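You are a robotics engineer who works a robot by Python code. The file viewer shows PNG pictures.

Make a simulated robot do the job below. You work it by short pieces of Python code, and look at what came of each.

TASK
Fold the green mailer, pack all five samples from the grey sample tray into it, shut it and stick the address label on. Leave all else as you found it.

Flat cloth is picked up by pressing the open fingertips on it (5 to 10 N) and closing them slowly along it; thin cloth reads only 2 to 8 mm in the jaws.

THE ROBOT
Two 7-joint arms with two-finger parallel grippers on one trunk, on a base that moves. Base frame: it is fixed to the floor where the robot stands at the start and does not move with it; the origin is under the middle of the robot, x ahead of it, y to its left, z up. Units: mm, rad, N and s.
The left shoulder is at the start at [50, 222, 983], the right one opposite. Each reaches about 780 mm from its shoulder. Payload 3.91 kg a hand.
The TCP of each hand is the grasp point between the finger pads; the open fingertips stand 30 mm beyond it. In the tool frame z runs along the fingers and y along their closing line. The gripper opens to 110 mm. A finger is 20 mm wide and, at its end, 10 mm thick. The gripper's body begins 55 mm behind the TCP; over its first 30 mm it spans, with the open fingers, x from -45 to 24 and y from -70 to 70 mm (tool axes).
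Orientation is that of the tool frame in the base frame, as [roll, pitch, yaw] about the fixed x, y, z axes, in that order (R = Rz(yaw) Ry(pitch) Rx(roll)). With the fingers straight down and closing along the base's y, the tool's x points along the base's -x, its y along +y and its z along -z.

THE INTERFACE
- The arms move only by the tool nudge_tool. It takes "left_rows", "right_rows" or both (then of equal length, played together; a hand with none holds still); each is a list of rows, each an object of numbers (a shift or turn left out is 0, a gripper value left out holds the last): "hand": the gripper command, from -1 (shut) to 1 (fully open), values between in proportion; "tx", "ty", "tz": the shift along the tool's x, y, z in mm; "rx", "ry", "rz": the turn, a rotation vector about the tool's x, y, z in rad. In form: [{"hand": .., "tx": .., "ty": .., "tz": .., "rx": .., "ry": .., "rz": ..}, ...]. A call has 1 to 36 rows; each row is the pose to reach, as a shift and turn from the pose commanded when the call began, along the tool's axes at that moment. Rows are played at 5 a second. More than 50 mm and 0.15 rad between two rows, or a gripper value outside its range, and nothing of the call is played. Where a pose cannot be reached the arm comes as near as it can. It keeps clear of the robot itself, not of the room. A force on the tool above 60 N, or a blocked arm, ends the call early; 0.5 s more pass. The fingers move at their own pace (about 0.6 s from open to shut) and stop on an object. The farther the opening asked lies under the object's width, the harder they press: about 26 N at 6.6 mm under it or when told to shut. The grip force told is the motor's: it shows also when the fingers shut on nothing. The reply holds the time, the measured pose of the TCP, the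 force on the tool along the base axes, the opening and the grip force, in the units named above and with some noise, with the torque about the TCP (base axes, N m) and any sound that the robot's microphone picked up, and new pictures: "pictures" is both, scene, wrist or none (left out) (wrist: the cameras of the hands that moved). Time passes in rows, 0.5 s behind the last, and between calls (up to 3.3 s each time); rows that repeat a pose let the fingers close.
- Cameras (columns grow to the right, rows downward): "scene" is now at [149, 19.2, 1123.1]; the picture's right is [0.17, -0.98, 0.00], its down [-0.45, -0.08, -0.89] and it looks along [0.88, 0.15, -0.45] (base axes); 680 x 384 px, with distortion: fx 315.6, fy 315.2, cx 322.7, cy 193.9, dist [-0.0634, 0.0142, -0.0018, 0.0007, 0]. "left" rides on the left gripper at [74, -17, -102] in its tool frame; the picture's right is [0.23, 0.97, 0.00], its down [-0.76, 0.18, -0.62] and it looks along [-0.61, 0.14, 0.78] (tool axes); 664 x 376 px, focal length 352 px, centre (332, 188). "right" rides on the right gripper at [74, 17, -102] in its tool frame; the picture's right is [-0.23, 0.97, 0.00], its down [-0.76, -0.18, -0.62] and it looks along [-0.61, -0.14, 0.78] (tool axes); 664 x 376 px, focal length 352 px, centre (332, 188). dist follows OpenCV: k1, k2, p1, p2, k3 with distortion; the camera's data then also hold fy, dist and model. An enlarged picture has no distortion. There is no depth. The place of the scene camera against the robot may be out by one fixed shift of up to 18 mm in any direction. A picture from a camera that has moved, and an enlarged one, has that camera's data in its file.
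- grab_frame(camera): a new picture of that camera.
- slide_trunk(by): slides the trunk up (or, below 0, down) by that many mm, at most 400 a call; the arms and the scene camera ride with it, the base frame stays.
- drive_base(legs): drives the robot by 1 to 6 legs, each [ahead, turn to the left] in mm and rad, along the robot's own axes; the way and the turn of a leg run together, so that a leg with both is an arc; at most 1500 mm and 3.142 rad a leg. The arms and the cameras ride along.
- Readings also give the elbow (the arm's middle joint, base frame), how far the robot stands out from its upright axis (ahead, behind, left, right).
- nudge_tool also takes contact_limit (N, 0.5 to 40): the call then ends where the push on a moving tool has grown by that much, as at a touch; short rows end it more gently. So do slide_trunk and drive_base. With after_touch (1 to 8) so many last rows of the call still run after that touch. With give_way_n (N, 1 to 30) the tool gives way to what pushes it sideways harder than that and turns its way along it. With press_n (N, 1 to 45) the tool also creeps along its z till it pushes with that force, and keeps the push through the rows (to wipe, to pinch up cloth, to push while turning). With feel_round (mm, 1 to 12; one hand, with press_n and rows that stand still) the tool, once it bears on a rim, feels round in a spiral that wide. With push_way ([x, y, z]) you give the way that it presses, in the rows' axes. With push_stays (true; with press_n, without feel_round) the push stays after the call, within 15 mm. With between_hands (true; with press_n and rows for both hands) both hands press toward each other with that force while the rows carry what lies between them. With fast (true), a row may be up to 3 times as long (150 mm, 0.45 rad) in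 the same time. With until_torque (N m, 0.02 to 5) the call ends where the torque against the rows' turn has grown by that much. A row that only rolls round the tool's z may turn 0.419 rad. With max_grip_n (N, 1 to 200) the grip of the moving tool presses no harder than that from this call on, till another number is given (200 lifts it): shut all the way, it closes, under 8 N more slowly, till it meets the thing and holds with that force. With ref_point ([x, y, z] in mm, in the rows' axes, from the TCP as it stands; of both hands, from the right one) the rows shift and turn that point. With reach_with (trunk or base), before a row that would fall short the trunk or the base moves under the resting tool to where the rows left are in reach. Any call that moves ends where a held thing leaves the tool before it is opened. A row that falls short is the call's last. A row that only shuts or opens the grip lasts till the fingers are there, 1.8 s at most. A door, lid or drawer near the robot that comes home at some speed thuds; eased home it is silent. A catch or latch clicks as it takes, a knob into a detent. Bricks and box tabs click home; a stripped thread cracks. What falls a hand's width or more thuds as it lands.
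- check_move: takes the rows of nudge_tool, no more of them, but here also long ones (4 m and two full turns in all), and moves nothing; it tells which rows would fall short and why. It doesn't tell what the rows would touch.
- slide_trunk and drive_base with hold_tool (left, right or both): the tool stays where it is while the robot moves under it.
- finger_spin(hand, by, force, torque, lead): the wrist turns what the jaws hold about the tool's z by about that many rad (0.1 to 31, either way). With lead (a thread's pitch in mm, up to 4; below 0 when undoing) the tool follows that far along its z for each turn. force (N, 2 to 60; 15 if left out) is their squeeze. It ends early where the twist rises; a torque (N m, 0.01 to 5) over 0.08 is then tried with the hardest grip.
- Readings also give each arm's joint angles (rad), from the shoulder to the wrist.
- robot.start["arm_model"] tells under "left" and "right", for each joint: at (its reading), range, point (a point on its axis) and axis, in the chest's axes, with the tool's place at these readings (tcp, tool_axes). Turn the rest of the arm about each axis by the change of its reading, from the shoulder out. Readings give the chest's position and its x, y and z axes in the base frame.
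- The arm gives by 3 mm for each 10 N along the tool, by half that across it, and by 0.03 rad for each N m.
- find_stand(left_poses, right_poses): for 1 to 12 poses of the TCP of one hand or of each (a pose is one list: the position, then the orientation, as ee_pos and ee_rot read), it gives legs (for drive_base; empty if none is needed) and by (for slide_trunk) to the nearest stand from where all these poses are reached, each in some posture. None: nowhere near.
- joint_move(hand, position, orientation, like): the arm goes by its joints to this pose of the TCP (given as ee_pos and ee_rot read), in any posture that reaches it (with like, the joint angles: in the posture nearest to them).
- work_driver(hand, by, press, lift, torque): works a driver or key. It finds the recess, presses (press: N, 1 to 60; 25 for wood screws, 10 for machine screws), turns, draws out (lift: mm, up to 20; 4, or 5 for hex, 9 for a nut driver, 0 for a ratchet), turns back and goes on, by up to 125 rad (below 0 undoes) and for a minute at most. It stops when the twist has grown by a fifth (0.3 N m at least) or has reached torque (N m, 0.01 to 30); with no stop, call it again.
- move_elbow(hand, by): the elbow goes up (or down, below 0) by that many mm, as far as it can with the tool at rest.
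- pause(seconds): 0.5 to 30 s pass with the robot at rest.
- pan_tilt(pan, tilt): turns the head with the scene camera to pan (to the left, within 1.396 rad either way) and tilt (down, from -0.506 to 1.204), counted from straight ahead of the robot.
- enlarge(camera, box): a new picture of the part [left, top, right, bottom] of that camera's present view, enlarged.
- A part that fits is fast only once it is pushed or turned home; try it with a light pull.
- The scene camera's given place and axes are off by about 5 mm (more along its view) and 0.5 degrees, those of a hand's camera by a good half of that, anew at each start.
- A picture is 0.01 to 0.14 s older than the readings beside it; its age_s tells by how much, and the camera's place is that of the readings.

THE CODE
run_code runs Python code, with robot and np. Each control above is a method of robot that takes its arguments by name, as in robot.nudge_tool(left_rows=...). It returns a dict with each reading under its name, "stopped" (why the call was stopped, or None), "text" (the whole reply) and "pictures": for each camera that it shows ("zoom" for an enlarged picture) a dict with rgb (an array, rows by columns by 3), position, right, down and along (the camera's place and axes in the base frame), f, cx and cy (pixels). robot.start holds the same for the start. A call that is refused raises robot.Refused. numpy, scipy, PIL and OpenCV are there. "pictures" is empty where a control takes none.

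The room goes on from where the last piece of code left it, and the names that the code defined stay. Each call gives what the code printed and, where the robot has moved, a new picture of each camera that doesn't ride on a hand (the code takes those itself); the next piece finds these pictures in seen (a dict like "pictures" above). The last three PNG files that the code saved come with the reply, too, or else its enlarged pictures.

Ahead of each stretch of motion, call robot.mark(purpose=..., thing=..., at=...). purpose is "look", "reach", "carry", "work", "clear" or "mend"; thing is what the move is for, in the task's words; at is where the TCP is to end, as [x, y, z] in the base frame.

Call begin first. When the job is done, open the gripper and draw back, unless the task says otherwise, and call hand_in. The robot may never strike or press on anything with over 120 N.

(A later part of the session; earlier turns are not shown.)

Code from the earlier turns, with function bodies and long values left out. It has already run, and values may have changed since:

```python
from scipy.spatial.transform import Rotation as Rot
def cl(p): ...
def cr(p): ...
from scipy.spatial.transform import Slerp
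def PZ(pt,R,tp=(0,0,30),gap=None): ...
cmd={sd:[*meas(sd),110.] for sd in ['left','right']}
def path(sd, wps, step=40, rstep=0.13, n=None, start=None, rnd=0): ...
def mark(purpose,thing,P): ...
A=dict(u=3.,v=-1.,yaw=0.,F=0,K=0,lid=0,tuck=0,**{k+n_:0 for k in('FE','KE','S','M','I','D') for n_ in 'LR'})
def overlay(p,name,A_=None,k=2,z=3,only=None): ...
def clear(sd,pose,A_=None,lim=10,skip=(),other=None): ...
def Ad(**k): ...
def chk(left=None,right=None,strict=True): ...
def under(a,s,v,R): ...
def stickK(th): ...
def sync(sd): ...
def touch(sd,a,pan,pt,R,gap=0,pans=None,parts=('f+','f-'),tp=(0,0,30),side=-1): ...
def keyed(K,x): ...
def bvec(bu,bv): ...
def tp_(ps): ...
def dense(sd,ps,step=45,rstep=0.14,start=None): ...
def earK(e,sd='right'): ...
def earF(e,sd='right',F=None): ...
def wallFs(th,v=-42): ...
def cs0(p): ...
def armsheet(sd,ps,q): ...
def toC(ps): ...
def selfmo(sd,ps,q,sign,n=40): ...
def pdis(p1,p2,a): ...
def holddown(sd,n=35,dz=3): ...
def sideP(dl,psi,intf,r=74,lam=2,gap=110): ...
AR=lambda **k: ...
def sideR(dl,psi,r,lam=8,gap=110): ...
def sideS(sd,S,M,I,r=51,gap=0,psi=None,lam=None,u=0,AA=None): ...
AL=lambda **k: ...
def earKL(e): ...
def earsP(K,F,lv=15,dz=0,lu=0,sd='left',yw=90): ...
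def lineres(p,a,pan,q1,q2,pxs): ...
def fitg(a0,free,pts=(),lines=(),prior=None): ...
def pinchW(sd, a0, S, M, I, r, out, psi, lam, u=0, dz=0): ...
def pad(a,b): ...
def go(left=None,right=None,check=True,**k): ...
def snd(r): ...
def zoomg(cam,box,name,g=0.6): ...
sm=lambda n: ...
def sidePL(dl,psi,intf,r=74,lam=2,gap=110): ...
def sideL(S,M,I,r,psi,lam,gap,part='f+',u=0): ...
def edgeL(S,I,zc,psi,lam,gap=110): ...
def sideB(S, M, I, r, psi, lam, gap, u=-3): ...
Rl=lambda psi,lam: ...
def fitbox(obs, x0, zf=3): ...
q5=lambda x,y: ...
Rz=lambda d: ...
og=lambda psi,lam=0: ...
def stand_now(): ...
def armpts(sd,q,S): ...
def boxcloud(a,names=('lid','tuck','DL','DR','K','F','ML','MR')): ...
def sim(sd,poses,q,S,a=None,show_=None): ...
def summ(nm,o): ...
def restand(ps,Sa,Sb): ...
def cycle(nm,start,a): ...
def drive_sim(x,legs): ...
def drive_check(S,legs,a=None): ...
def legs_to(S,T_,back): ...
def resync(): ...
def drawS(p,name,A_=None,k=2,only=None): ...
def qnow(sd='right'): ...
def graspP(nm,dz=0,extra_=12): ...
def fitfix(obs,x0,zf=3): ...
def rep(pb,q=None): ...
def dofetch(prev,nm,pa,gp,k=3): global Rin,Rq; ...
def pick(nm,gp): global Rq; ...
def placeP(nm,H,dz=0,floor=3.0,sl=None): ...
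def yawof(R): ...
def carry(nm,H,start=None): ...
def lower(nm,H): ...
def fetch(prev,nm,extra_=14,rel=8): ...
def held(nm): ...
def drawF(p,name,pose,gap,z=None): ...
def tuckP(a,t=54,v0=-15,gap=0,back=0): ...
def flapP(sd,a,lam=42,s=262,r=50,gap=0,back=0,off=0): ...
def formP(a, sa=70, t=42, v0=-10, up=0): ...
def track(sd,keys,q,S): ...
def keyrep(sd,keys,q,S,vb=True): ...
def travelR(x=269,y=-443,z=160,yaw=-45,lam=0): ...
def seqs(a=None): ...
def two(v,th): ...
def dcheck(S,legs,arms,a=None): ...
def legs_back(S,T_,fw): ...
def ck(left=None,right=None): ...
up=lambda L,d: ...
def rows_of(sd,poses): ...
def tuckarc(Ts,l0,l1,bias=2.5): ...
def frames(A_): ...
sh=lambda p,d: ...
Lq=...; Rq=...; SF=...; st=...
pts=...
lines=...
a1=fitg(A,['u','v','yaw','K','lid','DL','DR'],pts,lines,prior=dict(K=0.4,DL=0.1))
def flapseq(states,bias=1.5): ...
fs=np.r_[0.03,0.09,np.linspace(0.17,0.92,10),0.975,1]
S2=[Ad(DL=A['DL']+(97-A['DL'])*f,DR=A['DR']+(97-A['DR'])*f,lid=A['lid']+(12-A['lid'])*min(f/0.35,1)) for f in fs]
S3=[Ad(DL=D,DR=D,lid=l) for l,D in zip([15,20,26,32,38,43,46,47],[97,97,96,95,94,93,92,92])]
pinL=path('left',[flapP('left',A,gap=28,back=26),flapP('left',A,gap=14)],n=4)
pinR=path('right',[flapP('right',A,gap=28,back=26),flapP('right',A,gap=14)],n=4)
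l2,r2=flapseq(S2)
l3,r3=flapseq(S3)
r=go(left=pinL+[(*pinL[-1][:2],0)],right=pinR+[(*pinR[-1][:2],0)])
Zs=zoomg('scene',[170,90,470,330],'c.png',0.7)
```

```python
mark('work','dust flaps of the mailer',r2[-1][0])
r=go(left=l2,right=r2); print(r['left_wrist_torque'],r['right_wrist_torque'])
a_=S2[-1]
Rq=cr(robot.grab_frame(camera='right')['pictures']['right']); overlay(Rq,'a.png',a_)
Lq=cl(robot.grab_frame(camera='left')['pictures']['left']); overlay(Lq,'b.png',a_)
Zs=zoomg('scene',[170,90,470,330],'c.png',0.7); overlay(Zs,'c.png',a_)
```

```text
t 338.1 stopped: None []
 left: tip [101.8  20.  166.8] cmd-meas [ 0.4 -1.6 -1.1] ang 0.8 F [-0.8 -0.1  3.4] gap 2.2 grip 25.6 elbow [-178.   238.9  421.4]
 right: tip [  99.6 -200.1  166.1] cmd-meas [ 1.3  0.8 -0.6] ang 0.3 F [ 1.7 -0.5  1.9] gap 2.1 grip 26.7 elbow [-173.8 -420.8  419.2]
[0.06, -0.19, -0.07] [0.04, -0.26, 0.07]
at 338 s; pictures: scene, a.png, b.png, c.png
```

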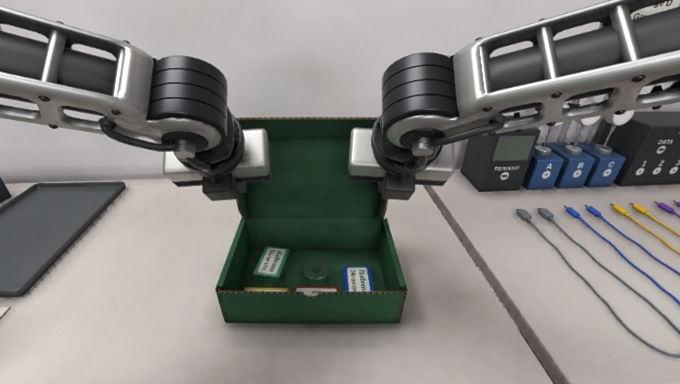

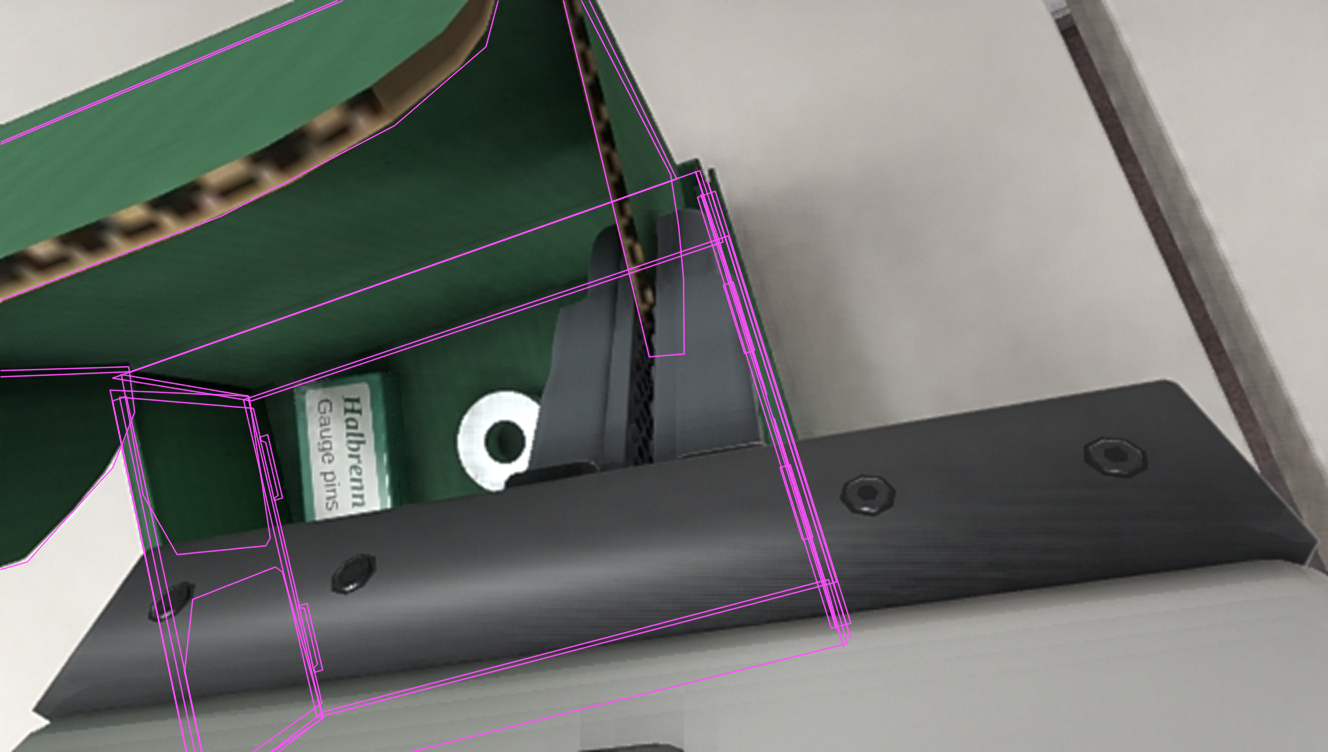

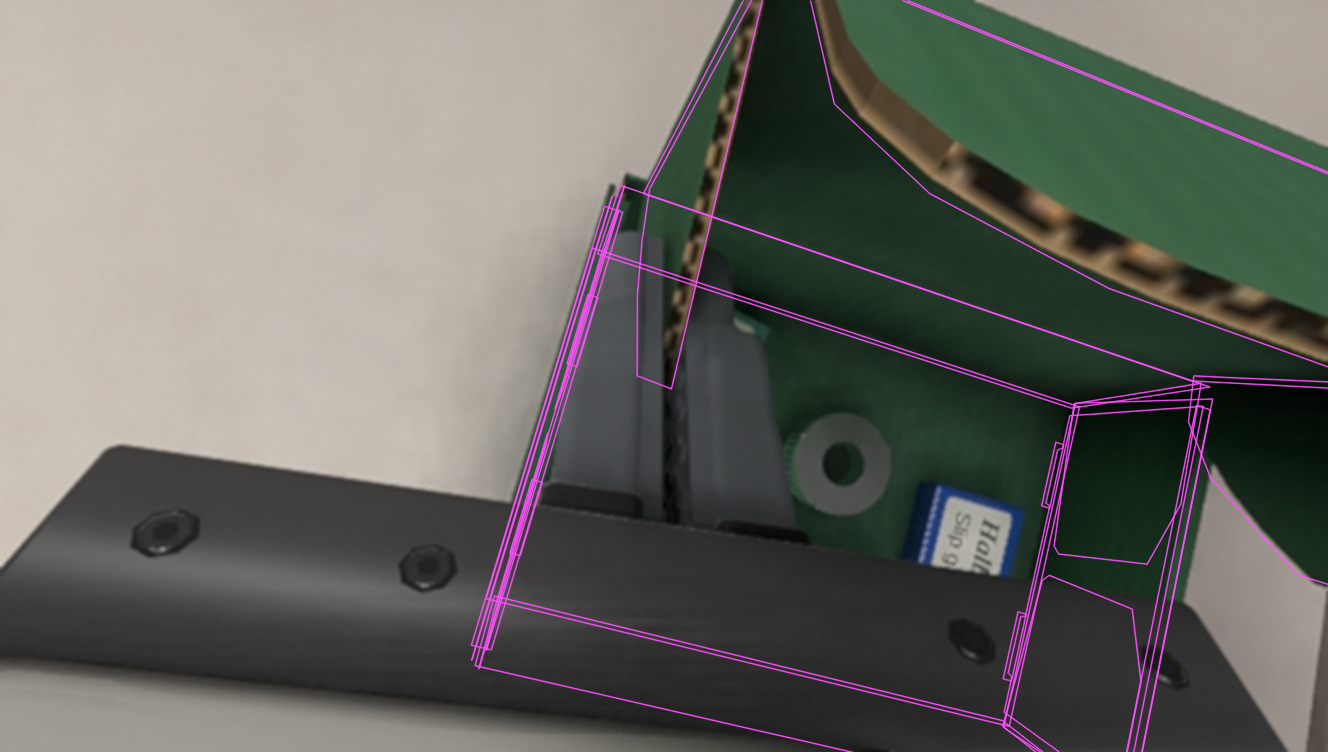

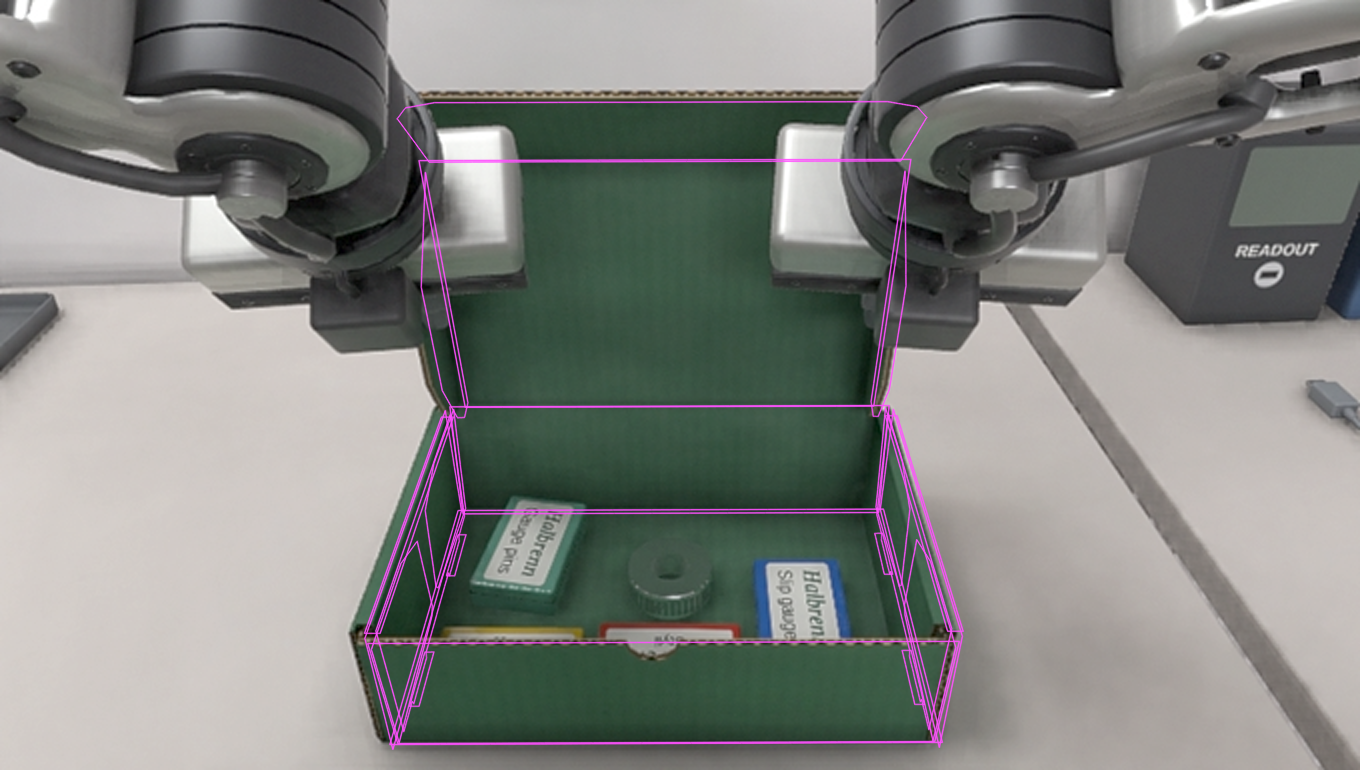

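```python
S3=[Ad(DL=D,DR=D,lid=l) for l,D in zip([14,19,25,31,37,42,45.5,47],[97,97,96,95,94,93,92,92])]
l3,r3=flapseq(S3,bias=1.0)
mark('work','lid of the mailer',r3[-1][0])
r=go(left=l3,right=r3); print(r['left_wrist_torque'],r['right_wrist_torque'],snd(r))
a_=S3[-1]
Rq=cr(robot.grab_frame(camera='right')['pictures']['right']); overlay(Rq,'a.png',a_)
Lq=cl(robot.grab_frame(camera='left')['pictures']['left']); overlay(Lq,'b.png',a_)
Zs=zoomg('scene',[170,90,470,330],'c.png',0.7); overlay(Zs,'c.png',a_)
```

```text
t 340.1 stopped: None []
 left: tip [ 58.2  21.3 120.5] cmd-meas [-0.1  1.  -0.7] ang 0.4 F [0.4 0.8 4.5] gap 2.1 grip 26.1 elbow [-148.7  187.5  404.9]
 right: tip [  54.8 -202.6  121. ] cmd-meas [ 2.   0.  -1.3] ang 0.2 F [ 0.2 -1.1 -2.1] gap 2.1 grip 26.3 elbow [-142.6 -396.6  382. ]
[-0.03, 0.04, -0.05] [-0.02, -0.17, 0.01] []
at 340 s; pictures: scene, a.png, b.png, c.png
```

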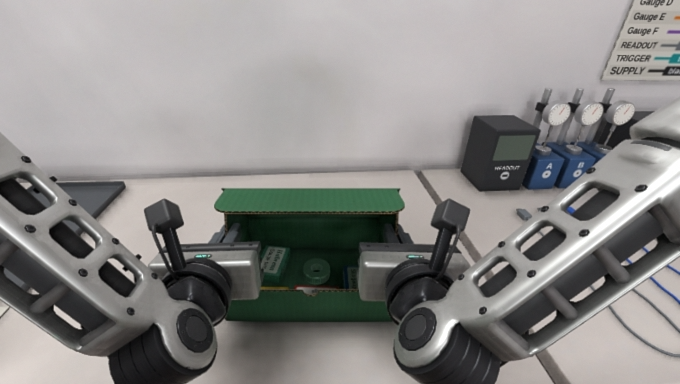

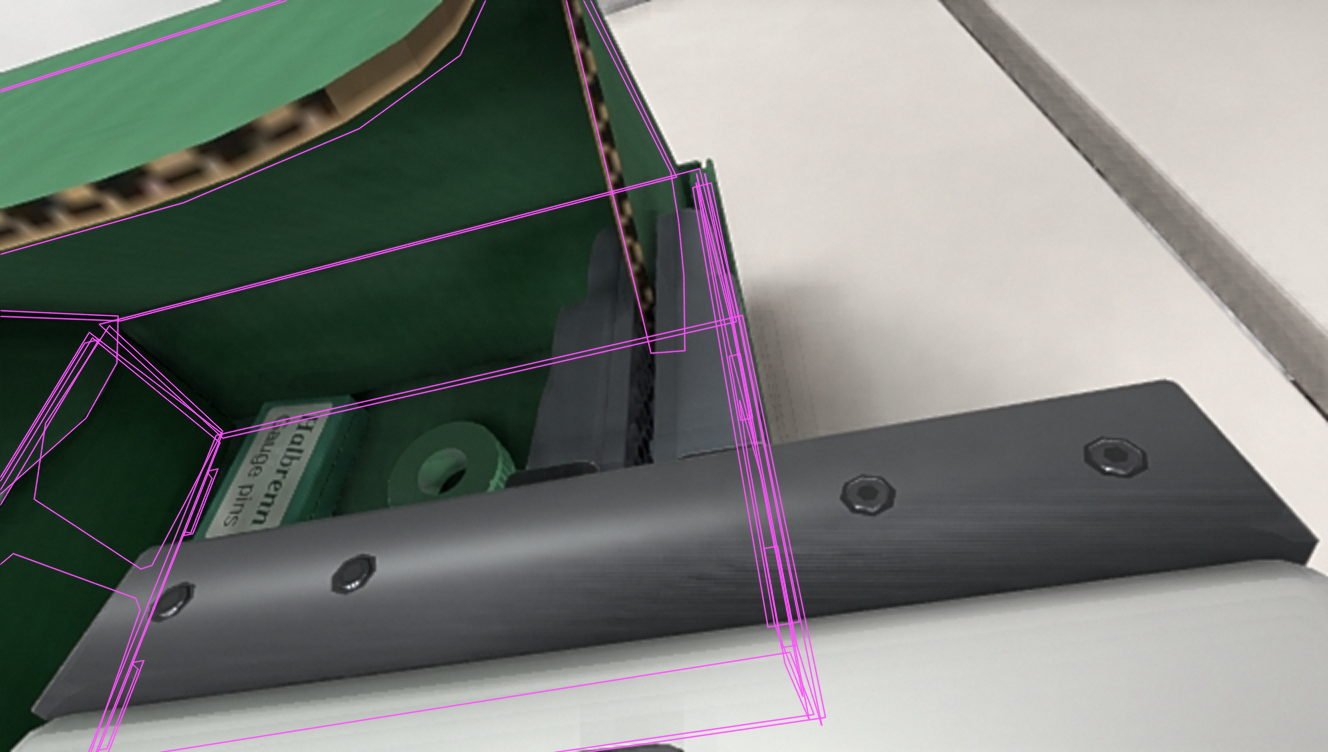

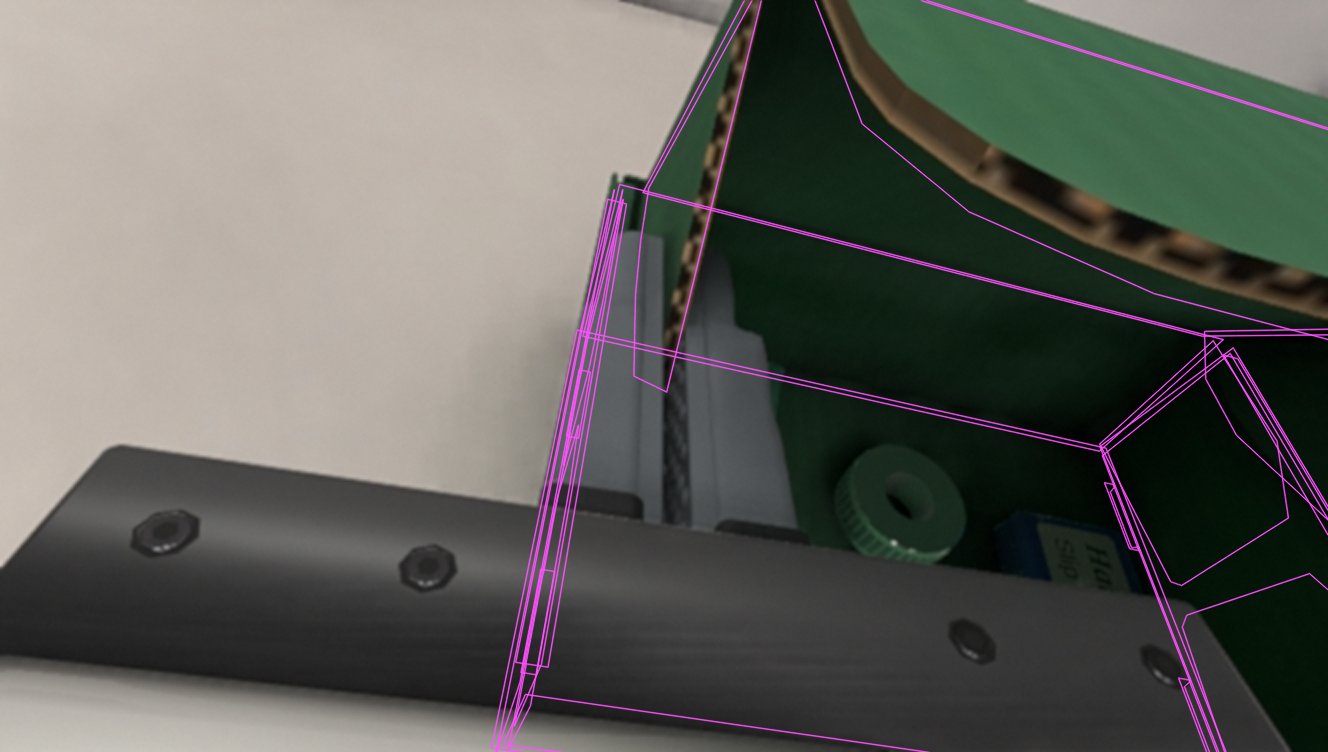

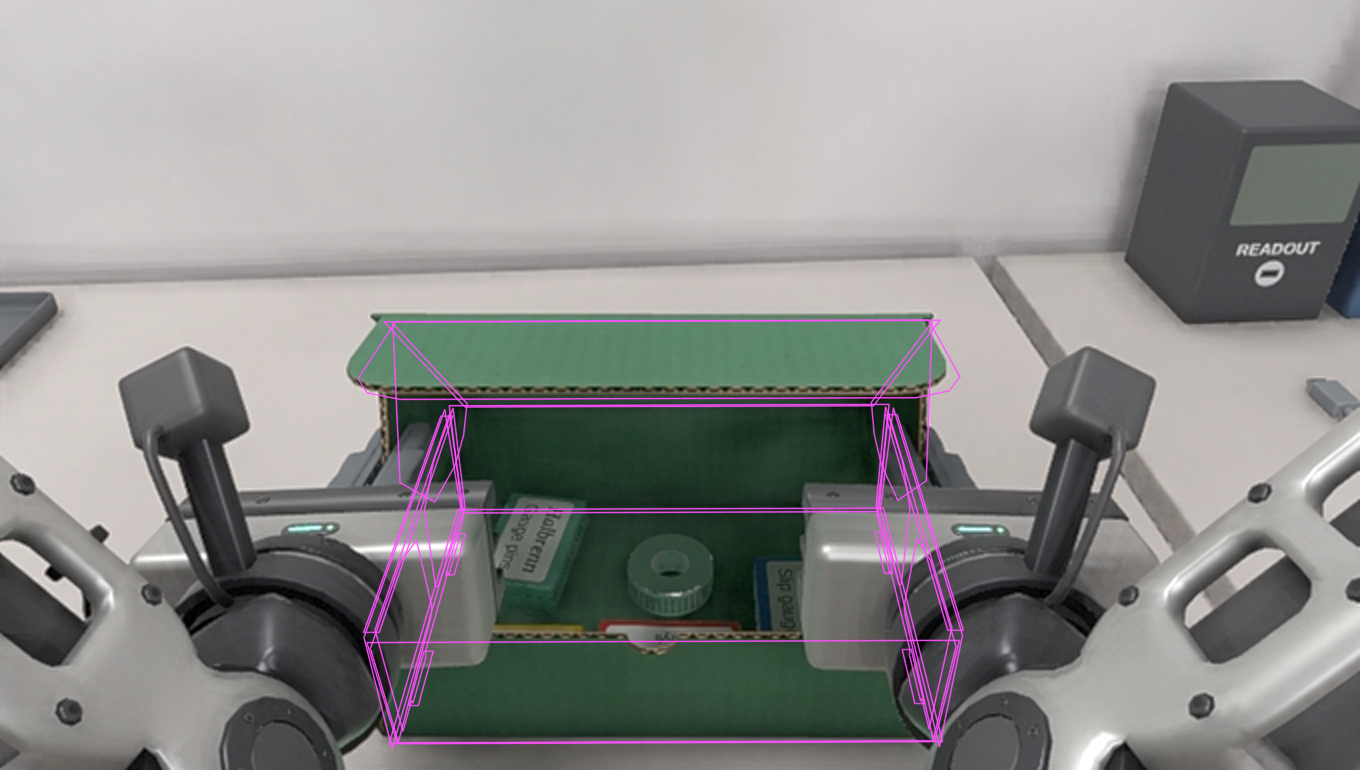

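```python
A.update(u=69.5,lid=47,DL=88,DR=88,tuck=41)
def minrot(R,d):
    z=R[:,2]; ax=np.cross(z,d); return Rot.from_rotvec(ax/np.linalg.norm(ax)*np.arctan2(np.linalg.norm(ax),z@d)).as_matrix()@R
cL=tuple(cmd['left']); cR=tuple(cmd['right'])
b=np.array([-np.sin(np.radians(16)),np.sin(np.radians(52))*np.cos(np.radians(16)),np.cos(np.radians(52))*np.cos(np.radians(16))])
RB=minrot(cL[1],-b); print(RB.round(2))
def backP(a,gapu=0.0,v=92,z=42):
    p=touch('left',a,'K',(78.5+z,v),RB,gap=0,pans=['K','SL','KEL'])
    return (p[0]+frames(a)['base'][:3,0]*gapu,RB,0)
bs=backP(A,1.0); print('tip',bs[0]+RB@[0,0,30])
for l in (36,47,70,95): print(l,clear('left',bs,Ad(lid=l),lim=14))
hb=(bs[0]+[16,42,32],RB,0)
sl=Slerp([0,1],Rot.from_matrix([cL[1],RB]))
pl=[(cL[0],cL[1],16)]+path('left',[(cL[0]-cL[1]@[0,0,42]+[0,2,4],sl(0.04).as_matrix(),16),PZ([15,75,135],sl(0.35).as_matrix(),gap=10),PZ([110,85,112],sl(0.85).as_matrix(),gap=0),hb],start=(cL[0],cL[1],16),step=26,rnd=0.6)
V0=68
def formP(a,sa=110,t=46,v0=None,lean=None,gap=None,lift=0):
    # fingertip B on the tuck's outer face, fingertip A on (or over) the lid
    v0=V0 if v0 is None else v0; T=frames(a); PA=(T['lid']@[151+sa,v0,0,1])[:3]; PB=(T['tuck']@[304+t,v0,0,1])[:3]
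    U=T['base'][:3,0]; x=T['base'][:3,1]; d=PA-PB; ln=np.arctan2(d[2],d@U); g=np.linalg.norm(d)
    if lean is not None: ln=max(ln,np.radians(lean))
    y=U*np.cos(ln)+np.array([0,0,np.sin(ln)]); R=np.array([x,y,np.cross(x,y)]).T; g=gap or g
    return PZ(PB+y*g/2+[0,0,lift],R,(0,0,30),g)
hf=formP(Ad(lid=37,tuck=41),lean=0,gap=74,lift=22); print(hf[0]+hf[1]@[0,0,30])
sr=Slerp([0,1],Rot.from_matrix([cR[1],hf[1]]))
pr=[(cR[0],cR[1],16)]+path('right',[(cR[0]-cR[1]@[0,0,42]+[0,-2,4],sr(0.02).as_matrix(),16),PZ([-30,-205,165],sr(0.2).as_matrix(),gap=20),PZ([-35,-170,245],sr(0.55).as_matrix(),gap=45),PZ([30,-60,252],sr(0.92).as_matrix(),gap=74),hf],start=(cR[0],cR[1],16),step=26,rnd=0.6)
n=max(len(pl),len(pr)); print(len(pl),len(pr))
pl,pr=pad(pl,pr)
for l in (47,35):
    a=Ad(lid=l)
    print(l,[(i,c) for i,(p_,q_) in enumerate(zip(pl,pr)) for c in [clear('left',p_,a,lim=12,other=q_)+['R'+x for x in clear('right',q_,a,lim=12)]] if c])
ck(left=pl,right=pr)
for sd,ps in (('left',pl+[bs]),('right',pr)): summ(sd,sim(sd,ps,np.array(st[sd+'_joint angles']),SF,Ad(lid=37)))
```

```text
[[ 0.7 -0.7  0.3]
 [-0.3 -0.6 -0.8]
 [ 0.7  0.5 -0.6]]
tip [189.7   1.1  39.5]
36 ['f+-K 1', 'f+-lid 7', 'f+-KEL 1', 'f+-SL 5', 'f+-ML 9', 'f+-IL 11', 'f+-DL 9', 'body-lid 3', 'body-DL 3']
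47 ['f+-K 1', 'f+-lid 7', 'f+-KEL 1', 'f+-SL 5', 'f+-ML 9', 'f+-IL 11', 'f+-DL 9', 'body-lid 5', 'body-DL 5']
70 ['f+-K 1', 'f+-lid 7', 'f+-KEL 1', 'f+-SL 5', 'f+-ML 9', 'f+-IL 11', 'f+-DL 9', 'body-lid 11', 'body-DL 11']
95 ['f+-K 1', 'f+-lid 7', 'f+-KEL 1', 'f+-SL 5', 'f+-ML 9', 'f+-IL 11', 'f+-DL 7']
[ 70.9 -22.2 242.4]
15 19
47 [(0, ['f+-DL 9', 'f--DL 2', 'Rf+-DR 2', 'Rf--DR 9']), (1, ['f+-DL 9', 'f--DL 3', 'Rf+-DR 3', 'Rf--DR 9']), (2, ['f+-DL 10'])]
35 [(0, ['f+-DL 10', 'f--DL 3', 'Rf+-DR 3', 'Rf--DR 10']), (1, ['f--DL 10', 'Rf+-DR 11']), (18, ['Rf--tuck 12'])]
left hand would fall short: row 4, 5, 6, 7, 8, 9, 10, 11, 12, 13, 14, 15, 16 (row 4: joint 3, 5 at its end (1 is at the shoulder); short by 21.0 mm and 0.122 rad; another posture of the arm reaches the last pose; with reach_with the robot looks for a place from which the rows are in reach)
right hand would fall short: row 4, 5, 6, 7, 8, 9, 19 (row 4: joint 4 at its end (1 is at the shoulder); short by 4.0 mm and 0.017 rad; the last pose is in reach with the trunk moved by 50.0 mm; with reach_with the robot looks for a place from which the rows are in reach)
left       err  25.3 sheet   43 box   97 hbox    5 lim 0.02 zmin  118 elbow [-144.  261.  180.] q [1.25, 0.53, -1.22, 0.97, -1.11, 0.98, -0.47]
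right      err  27.8 sheet  342 box  122 hbox    4 lim 0.02 zmin  119 elbow [-156. -189.  365.] q [1.98, -0.38, -1.57, 0.29, -1.31, 1.87, -0.86]
at 340 s; pictures: scene
```

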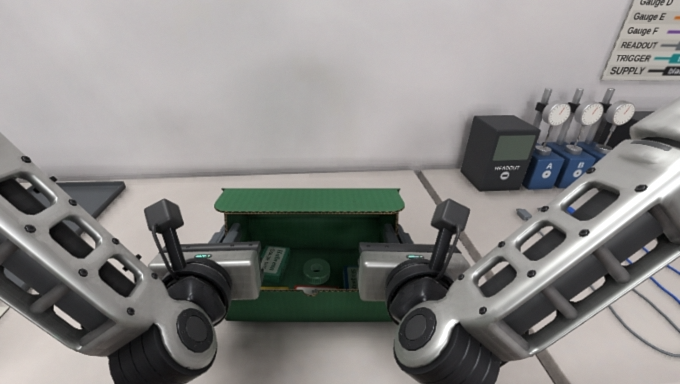

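```python
def Rback(fw=8,lean=52,roll=0):
    b=np.array([-np.sin(np.radians(fw)),np.sin(np.radians(lean))*np.cos(np.radians(fw)),np.cos(np.radians(lean))*np.cos(np.radians(fw))]); z=-b
    y=np.array([-1.,0,0]); y-=z*(y@z); y/=np.linalg.norm(y); R=np.array([np.cross(y,z),y,z]).T
    return R@Rot.from_rotvec([0,0,np.radians(roll)]).as_matrix()
qL=np.array(st['left_joint angles']); qR=qnow()
for fw,lean,roll,v,z in [(6,50,0,100,45),(10,50,0,104,45),(6,60,0,98,50),(8,45,0,104,45)]:
    RB=Rback(fw,lean,roll); bs=backP(A,1.0,v,z); o=track('left',[cL,PZ([15,75,135],Slerp([0,1],Rot.from_matrix([cL[1],RB]))(0.6).as_matrix(),gap=0),bs],qL,SF)
    print(fw,lean,roll,RB[:,0].round(2),'tip',(bs[0]+RB@[0,0,30]).round(),clear('left',bs,Ad(lid=36),lim=14),'d',round(o[-1][2]),o[-1][3].round(1),o[-1][4].round())
```

```text
6 50 0 [ 0.  -0.6  0.8] tip [178.   9.  44.] ['f+-K 1', 'f+-lid 3', 'f+-KEL 2', 'f+-SL 7', 'f+-ML 11', 'f+-IL 11', 'f+-DL 4'] d 562 [ 1.2  0.4 -0.8  0.7 -1.4  1.4 -1.4] [-130.  219.  169.]
10 50 0 [ 0.  -0.6  0.8] tip [180.  13.  44.] ['f+-K 1', 'f+-lid 6', 'f+-KEL 2', 'f+-SL 6', 'f+-ML 10', 'f+-IL 11', 'f+-DL 7'] d 549 [ 1.2  0.5 -1.   0.9 -1.3  1.3 -1.3] [-139.  242.  167.]
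6 60 0 [ 0.  -0.5  0.9] tip [178.   7.  49.] ['f+-K 1', 'f+-lid 6', 'f+-KEL 1', 'f+-SL 6', 'f+-ML 10', 'f+-IL 11', 'f+-DL 6'] d 567 [ 1.2  0.4 -0.9  0.7 -1.2  1.3 -1.5] [-133.  224.  166.]
8 45 0 [ 0.  -0.7  0.7] tip [179.  13.  44.] ['f+-K 1', 'f+-lid 4', 'f+-KEL 1', 'f+-SL 6', 'f+-ML 10', 'f+-IL 11', 'f+-DL 5'] d 553 [ 1.2  0.4 -0.8  0.8 -1.5  1.4 -1.3] [-133.  224.  166.]
at 340 s; pictures: none, as the robot has not moved
```

```python
RB=Rback(8,50,0); bs=backP(A,1.0,103,30); print((bs[0]+RB@[0,0,30]).round(),clear('left',bs,Ad(lid=36),lim=14))
hb=(bs[0]+[8,44,34],RB,0); V0=55
sl=Slerp([0,1],Rot.from_matrix([cL[1],RB]))
def rv_(deg): return Rot.from_rotvec([0,np.radians(deg),0]).as_matrix()
def mk(sd,c,w,step=24): return [(c[0],c[1],16)]+path(sd,w,start=(c[0],c[1],16),step=step,rnd=0.6)
def score(sd,ps,q):
    o=sim(sd,ps,q,SF,Ad(lid=40)); cs_=[x for l in (47,36) for i,p_ in enumerate(ps[3:]) for x in clear(sd,p_,Ad(lid=l),lim=9)]
    return round(max(x['err'] for x in o),1),round(min(x['sheet'] for x in o)),cs_[:6],len(ps)
tL=cL[0]+cL[1]@[0,0,30]; tR=cR[0]+cR[1]@[0,0,30]
for p1,f2 in ((8,0.3),(14,0.3),(14,0.45)):
    w=[PZ(tL+[-33,2,16],rv_(p1)@cL[1],gap=16),PZ([8,42,138],rv_(12)@sl(f2).as_matrix(),gap=12),PZ([60,75,125],sl(0.8).as_matrix(),gap=4),PZ([150,68,90],RB,gap=0),hb]
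    pl=mk('left',cL,w); print('L',p1,f2,score('left',pl,qL))
hf=PZ([-22,-70,238],og(-105,0)@np.eye(3),gap=70); hf=PZ([-18,-70,238],rv_(-24)@og(-100,0),gap=70)
sr=Slerp([0,1],Rot.from_matrix([cR[1],hf[1]]))
for p1,p2 in ((8,30),(14,35),(14,42)):
    w=[PZ(tR+[-33,-2,16],rv_(p1)@cR[1],gap=16),PZ([-12,-222,160],rv_(p2)@cR[1],gap=20),PZ([-28,-190,225],rv_(8)@sr(0.55).as_matrix(),gap=45),hf]
    pr=mk('right',cR,w); print('R',p1,p2,score('right',pr,qR))
```

```text
[178.  12.  29.] ['f+-K 1', 'f+-KEL 1', 'f+-SL 5', 'f+-ML 11', 'f+-IL 10']
L 8 0.3 (np.float64(1.3), 49, [], 19)
L 14 0.3 (np.float64(1.3), 49, [], 19)
L 14 0.45 (np.float64(1.3), 50, [], 19)
R 8 30 (np.float64(0.1), 372, ['f--tuck 7'], 18)
R 14 35 (np.float64(0.1), 372, ['f--tuck 7'], 18)
R 14 42 (np.float64(0.1), 372, ['f--tuck 7'], 19)
at 340 s; pictures: none, as the robot has not moved
```

```python
pl=mk('left',cL,[PZ(tL+[-33,2,16],rv_(11)@cL[1],gap=16),PZ([8,42,138],rv_(12)@sl(0.35).as_matrix(),gap=12),PZ([60,75,125],sl(0.8).as_matrix(),gap=4),PZ([150,68,90],RB,gap=0),hb])
hf=PZ([-22,-60,246],rv_(-24)@og(-97,0),gap=70); sr=Slerp([0,1],Rot.from_matrix([cR[1],hf[1]]))
pr=mk('right',cR,[PZ(tR+[-33,-2,16],rv_(11)@cR[1],gap=16),PZ([-14,-222,160],rv_(33)@cR[1],gap=20),PZ([-36,-190,228],rv_(8)@sr(0.55).as_matrix(),gap=45),hf])
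print(score('left',pl,qL),score('right',pr,qR))
pl,pr=pad(pl,pr)
if chk(pl,pr,strict=False):
    mark('reach','tuck flap of the mailer',hf[0])
    r=go(left=pl,right=pr); print(snd(r))
    Rq=cr(robot.grab_frame(camera='right')['pictures']['right']); overlay(Rq,'a.png',A)
    Lq=cl(robot.grab_frame(camera='left')['pictures']['left']); overlay(Lq,'b.png',A)
    Zs=zoomg('scene',[170,110,470,350],'c.png',0.7); overlay(Zs,'c.png',A)
```

```text
(np.float64(1.3), 49, [], 19) (np.float64(0.1), 364, [], 18)
t 346.0 stopped: None []
 left: tip [185.8  58.3  62. ] cmd-meas [ 0.1 -2.2  0.8] ang 0.4 F [0.1 0.3 0.7] gap 0.1 grip 20.4 elbow [-128.1  252.1  244.5]
 right: tip [-23.3 -60.5 246.5] cmd-meas [ 1.3  0.6 -0.5] ang 0.3 F [-0.4  1.3  0.6] gap 69.8 grip 0.0 elbow [-200.8 -335.1  475. ]
[]
at 346 s; pictures: scene, a.png, b.png, c.png
```

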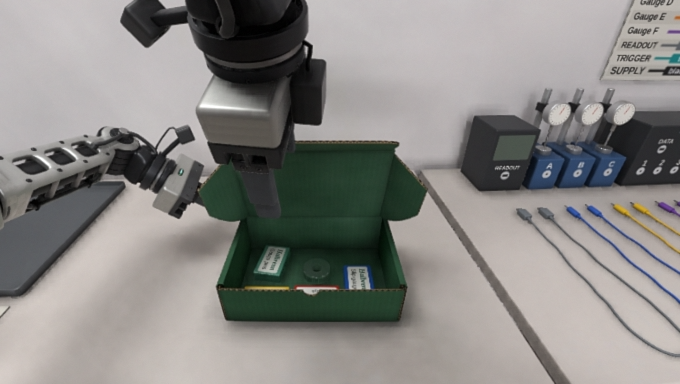

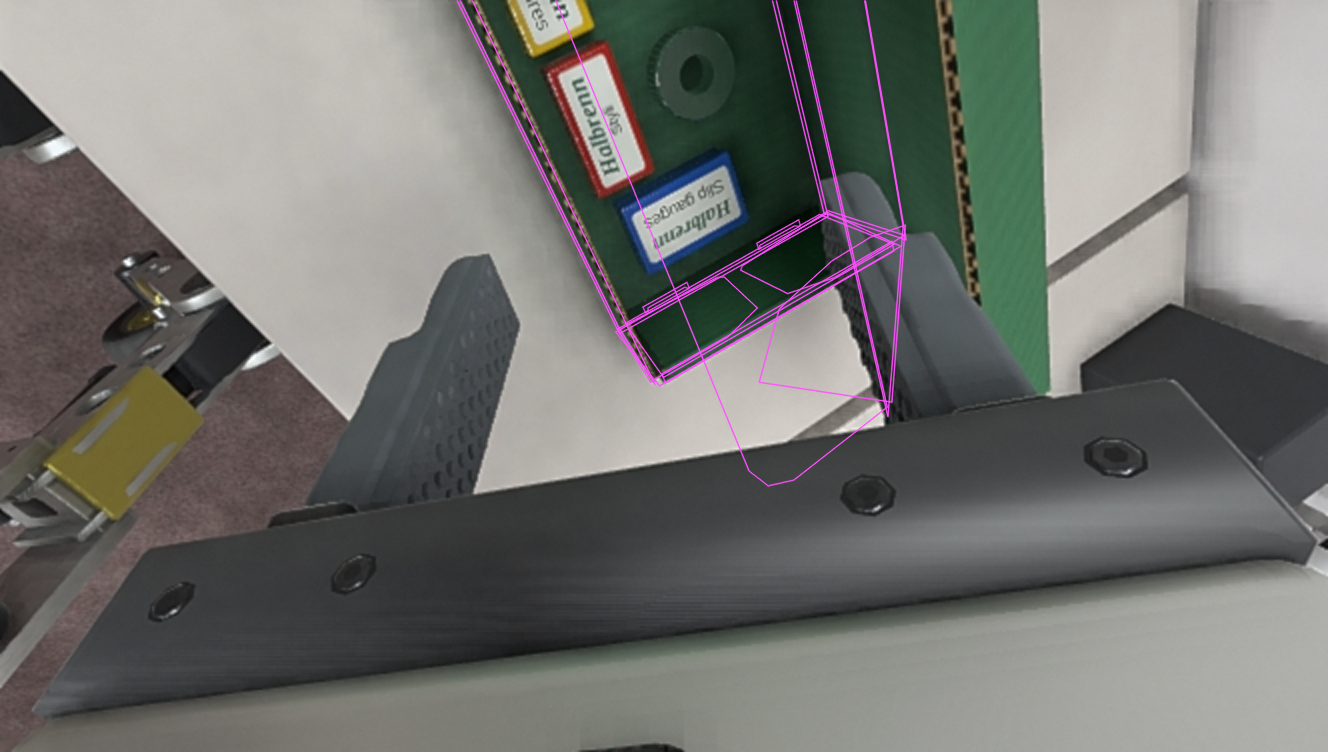

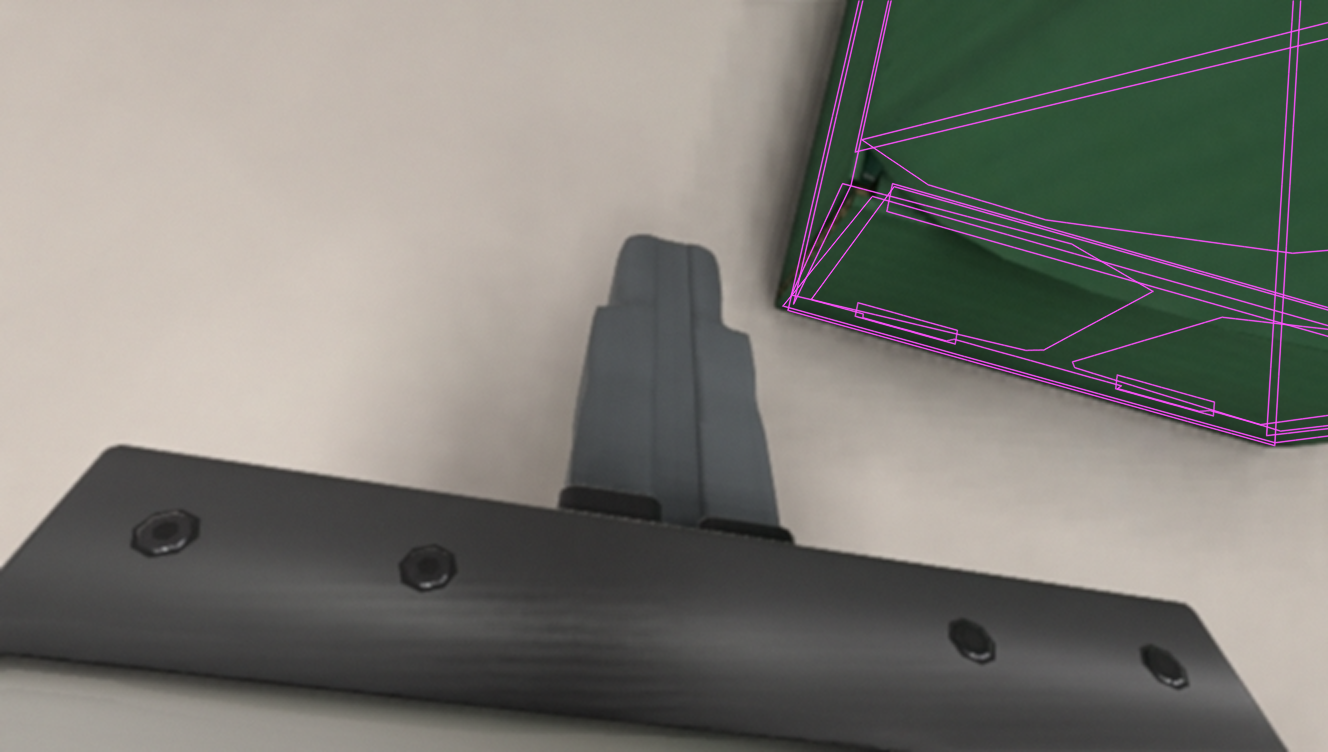

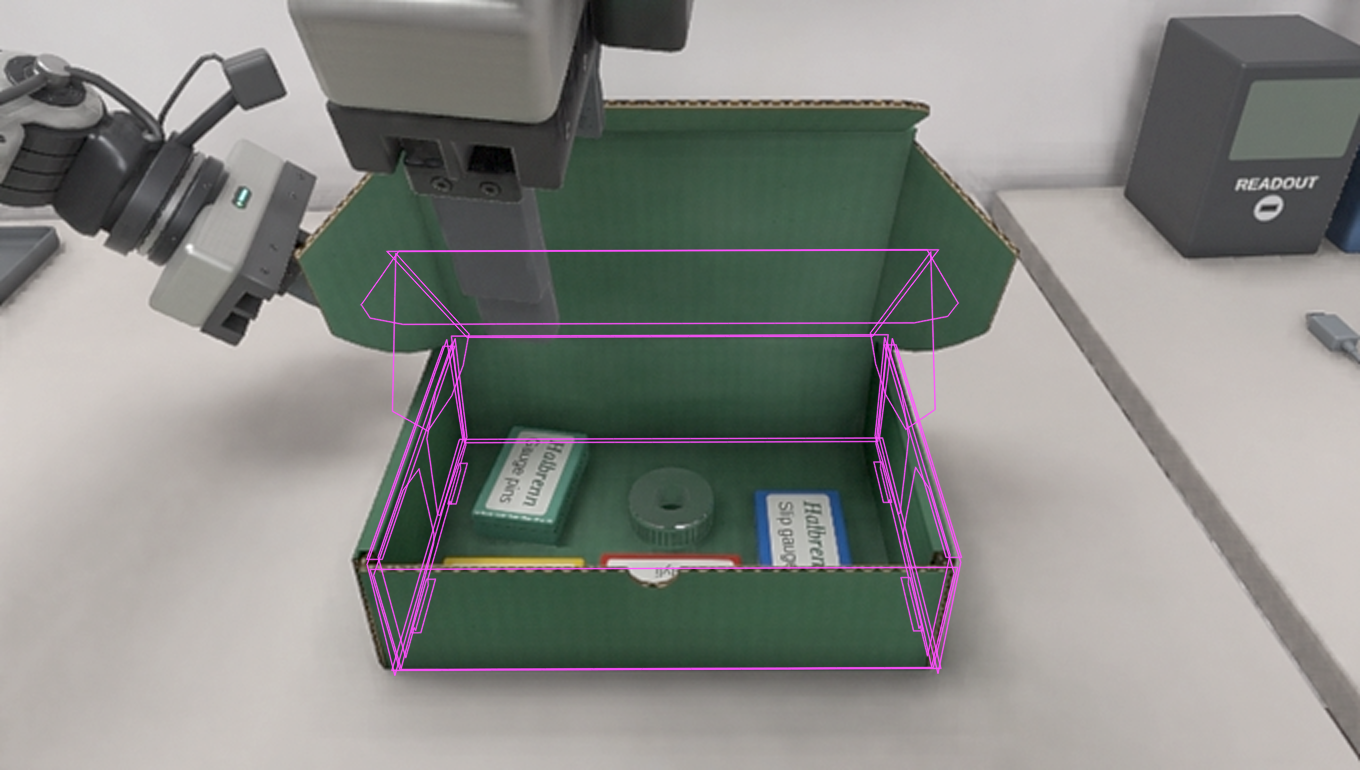

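```python
a0=Ad(lid=23,DL=45,DR=45)
a2=fitg(a0,['u','v','yaw','lid','tuck','DL','DR'],[(Zs,'F',(-150.5,122.5,1.5),(361,567)),(Zs,'F',(-150.5,-122.5,1.5),(954,569)),(Zs,'DL',(275,177,1.5),(295,256)),(Zs,'DL',(216,177,1.5),(329,333)),(Zs,'DR',(275,-177,1.5),(1018,252)),(Zs,'DR',(216,-177,1.5),(989,331)),(Zs,'lid',(304,-114,1.5),(916,130)),(Zs,'lid',(151,114,3),(458,336)),(Zs,'lid',(151,-114,3),(872,336))],[(Zs,'tuck',(371,-90,1.5),(371,90,1.5),[(620,103),(890,103)])])
a3=dict(a2,v=a2['v']-3.8)
a3=fitg(a3,['u','lid','tuck'],[(Lq,'base',(80,126,0),(777,304)),(Rq,'F',(-150.5,-122.5,1.5),(659,381))],[(Rq,'tuck',(371,-90,1.5),(371,60,1.5),[(944,3),(973,298)]),(Rq,'lid',(304,-90,-0.5),(304,60,-0.5),[(1039,3),(1050,390)]),(Rq,'F',(-150.5,-122,1.5),(-150.5,122,1.5),[(470,3),(600,270)])])
overlay(Rq,'a.png',a3); overlay(Lq,'b.png',a3); overlay(Zs,'c.png',a2)
```

```text
{'u': 69.9, 'v': -87.5, 'yaw': -0.3, 'lid': 25.3, 'tuck': 37.4, 'DL': 45.4, 'DR': 45.9} res [ 0.7  2.1 -1.3  0.  -0.3 -1.   1.8 -0.3  0.8  0.2 -0.6 -0.  -0.3  1.1  1.7  0.  -2.3 -0.6  0.2 -0.2]
{'u': 71.1, 'lid': 25.4, 'tuck': 38.8} res [-0.7  2.2 -1.8  2.1  0.8 -1.   0.6 -0.9 -1.6 -0.2]
at 346 s; pictures: a.png, b.png, c.png
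```

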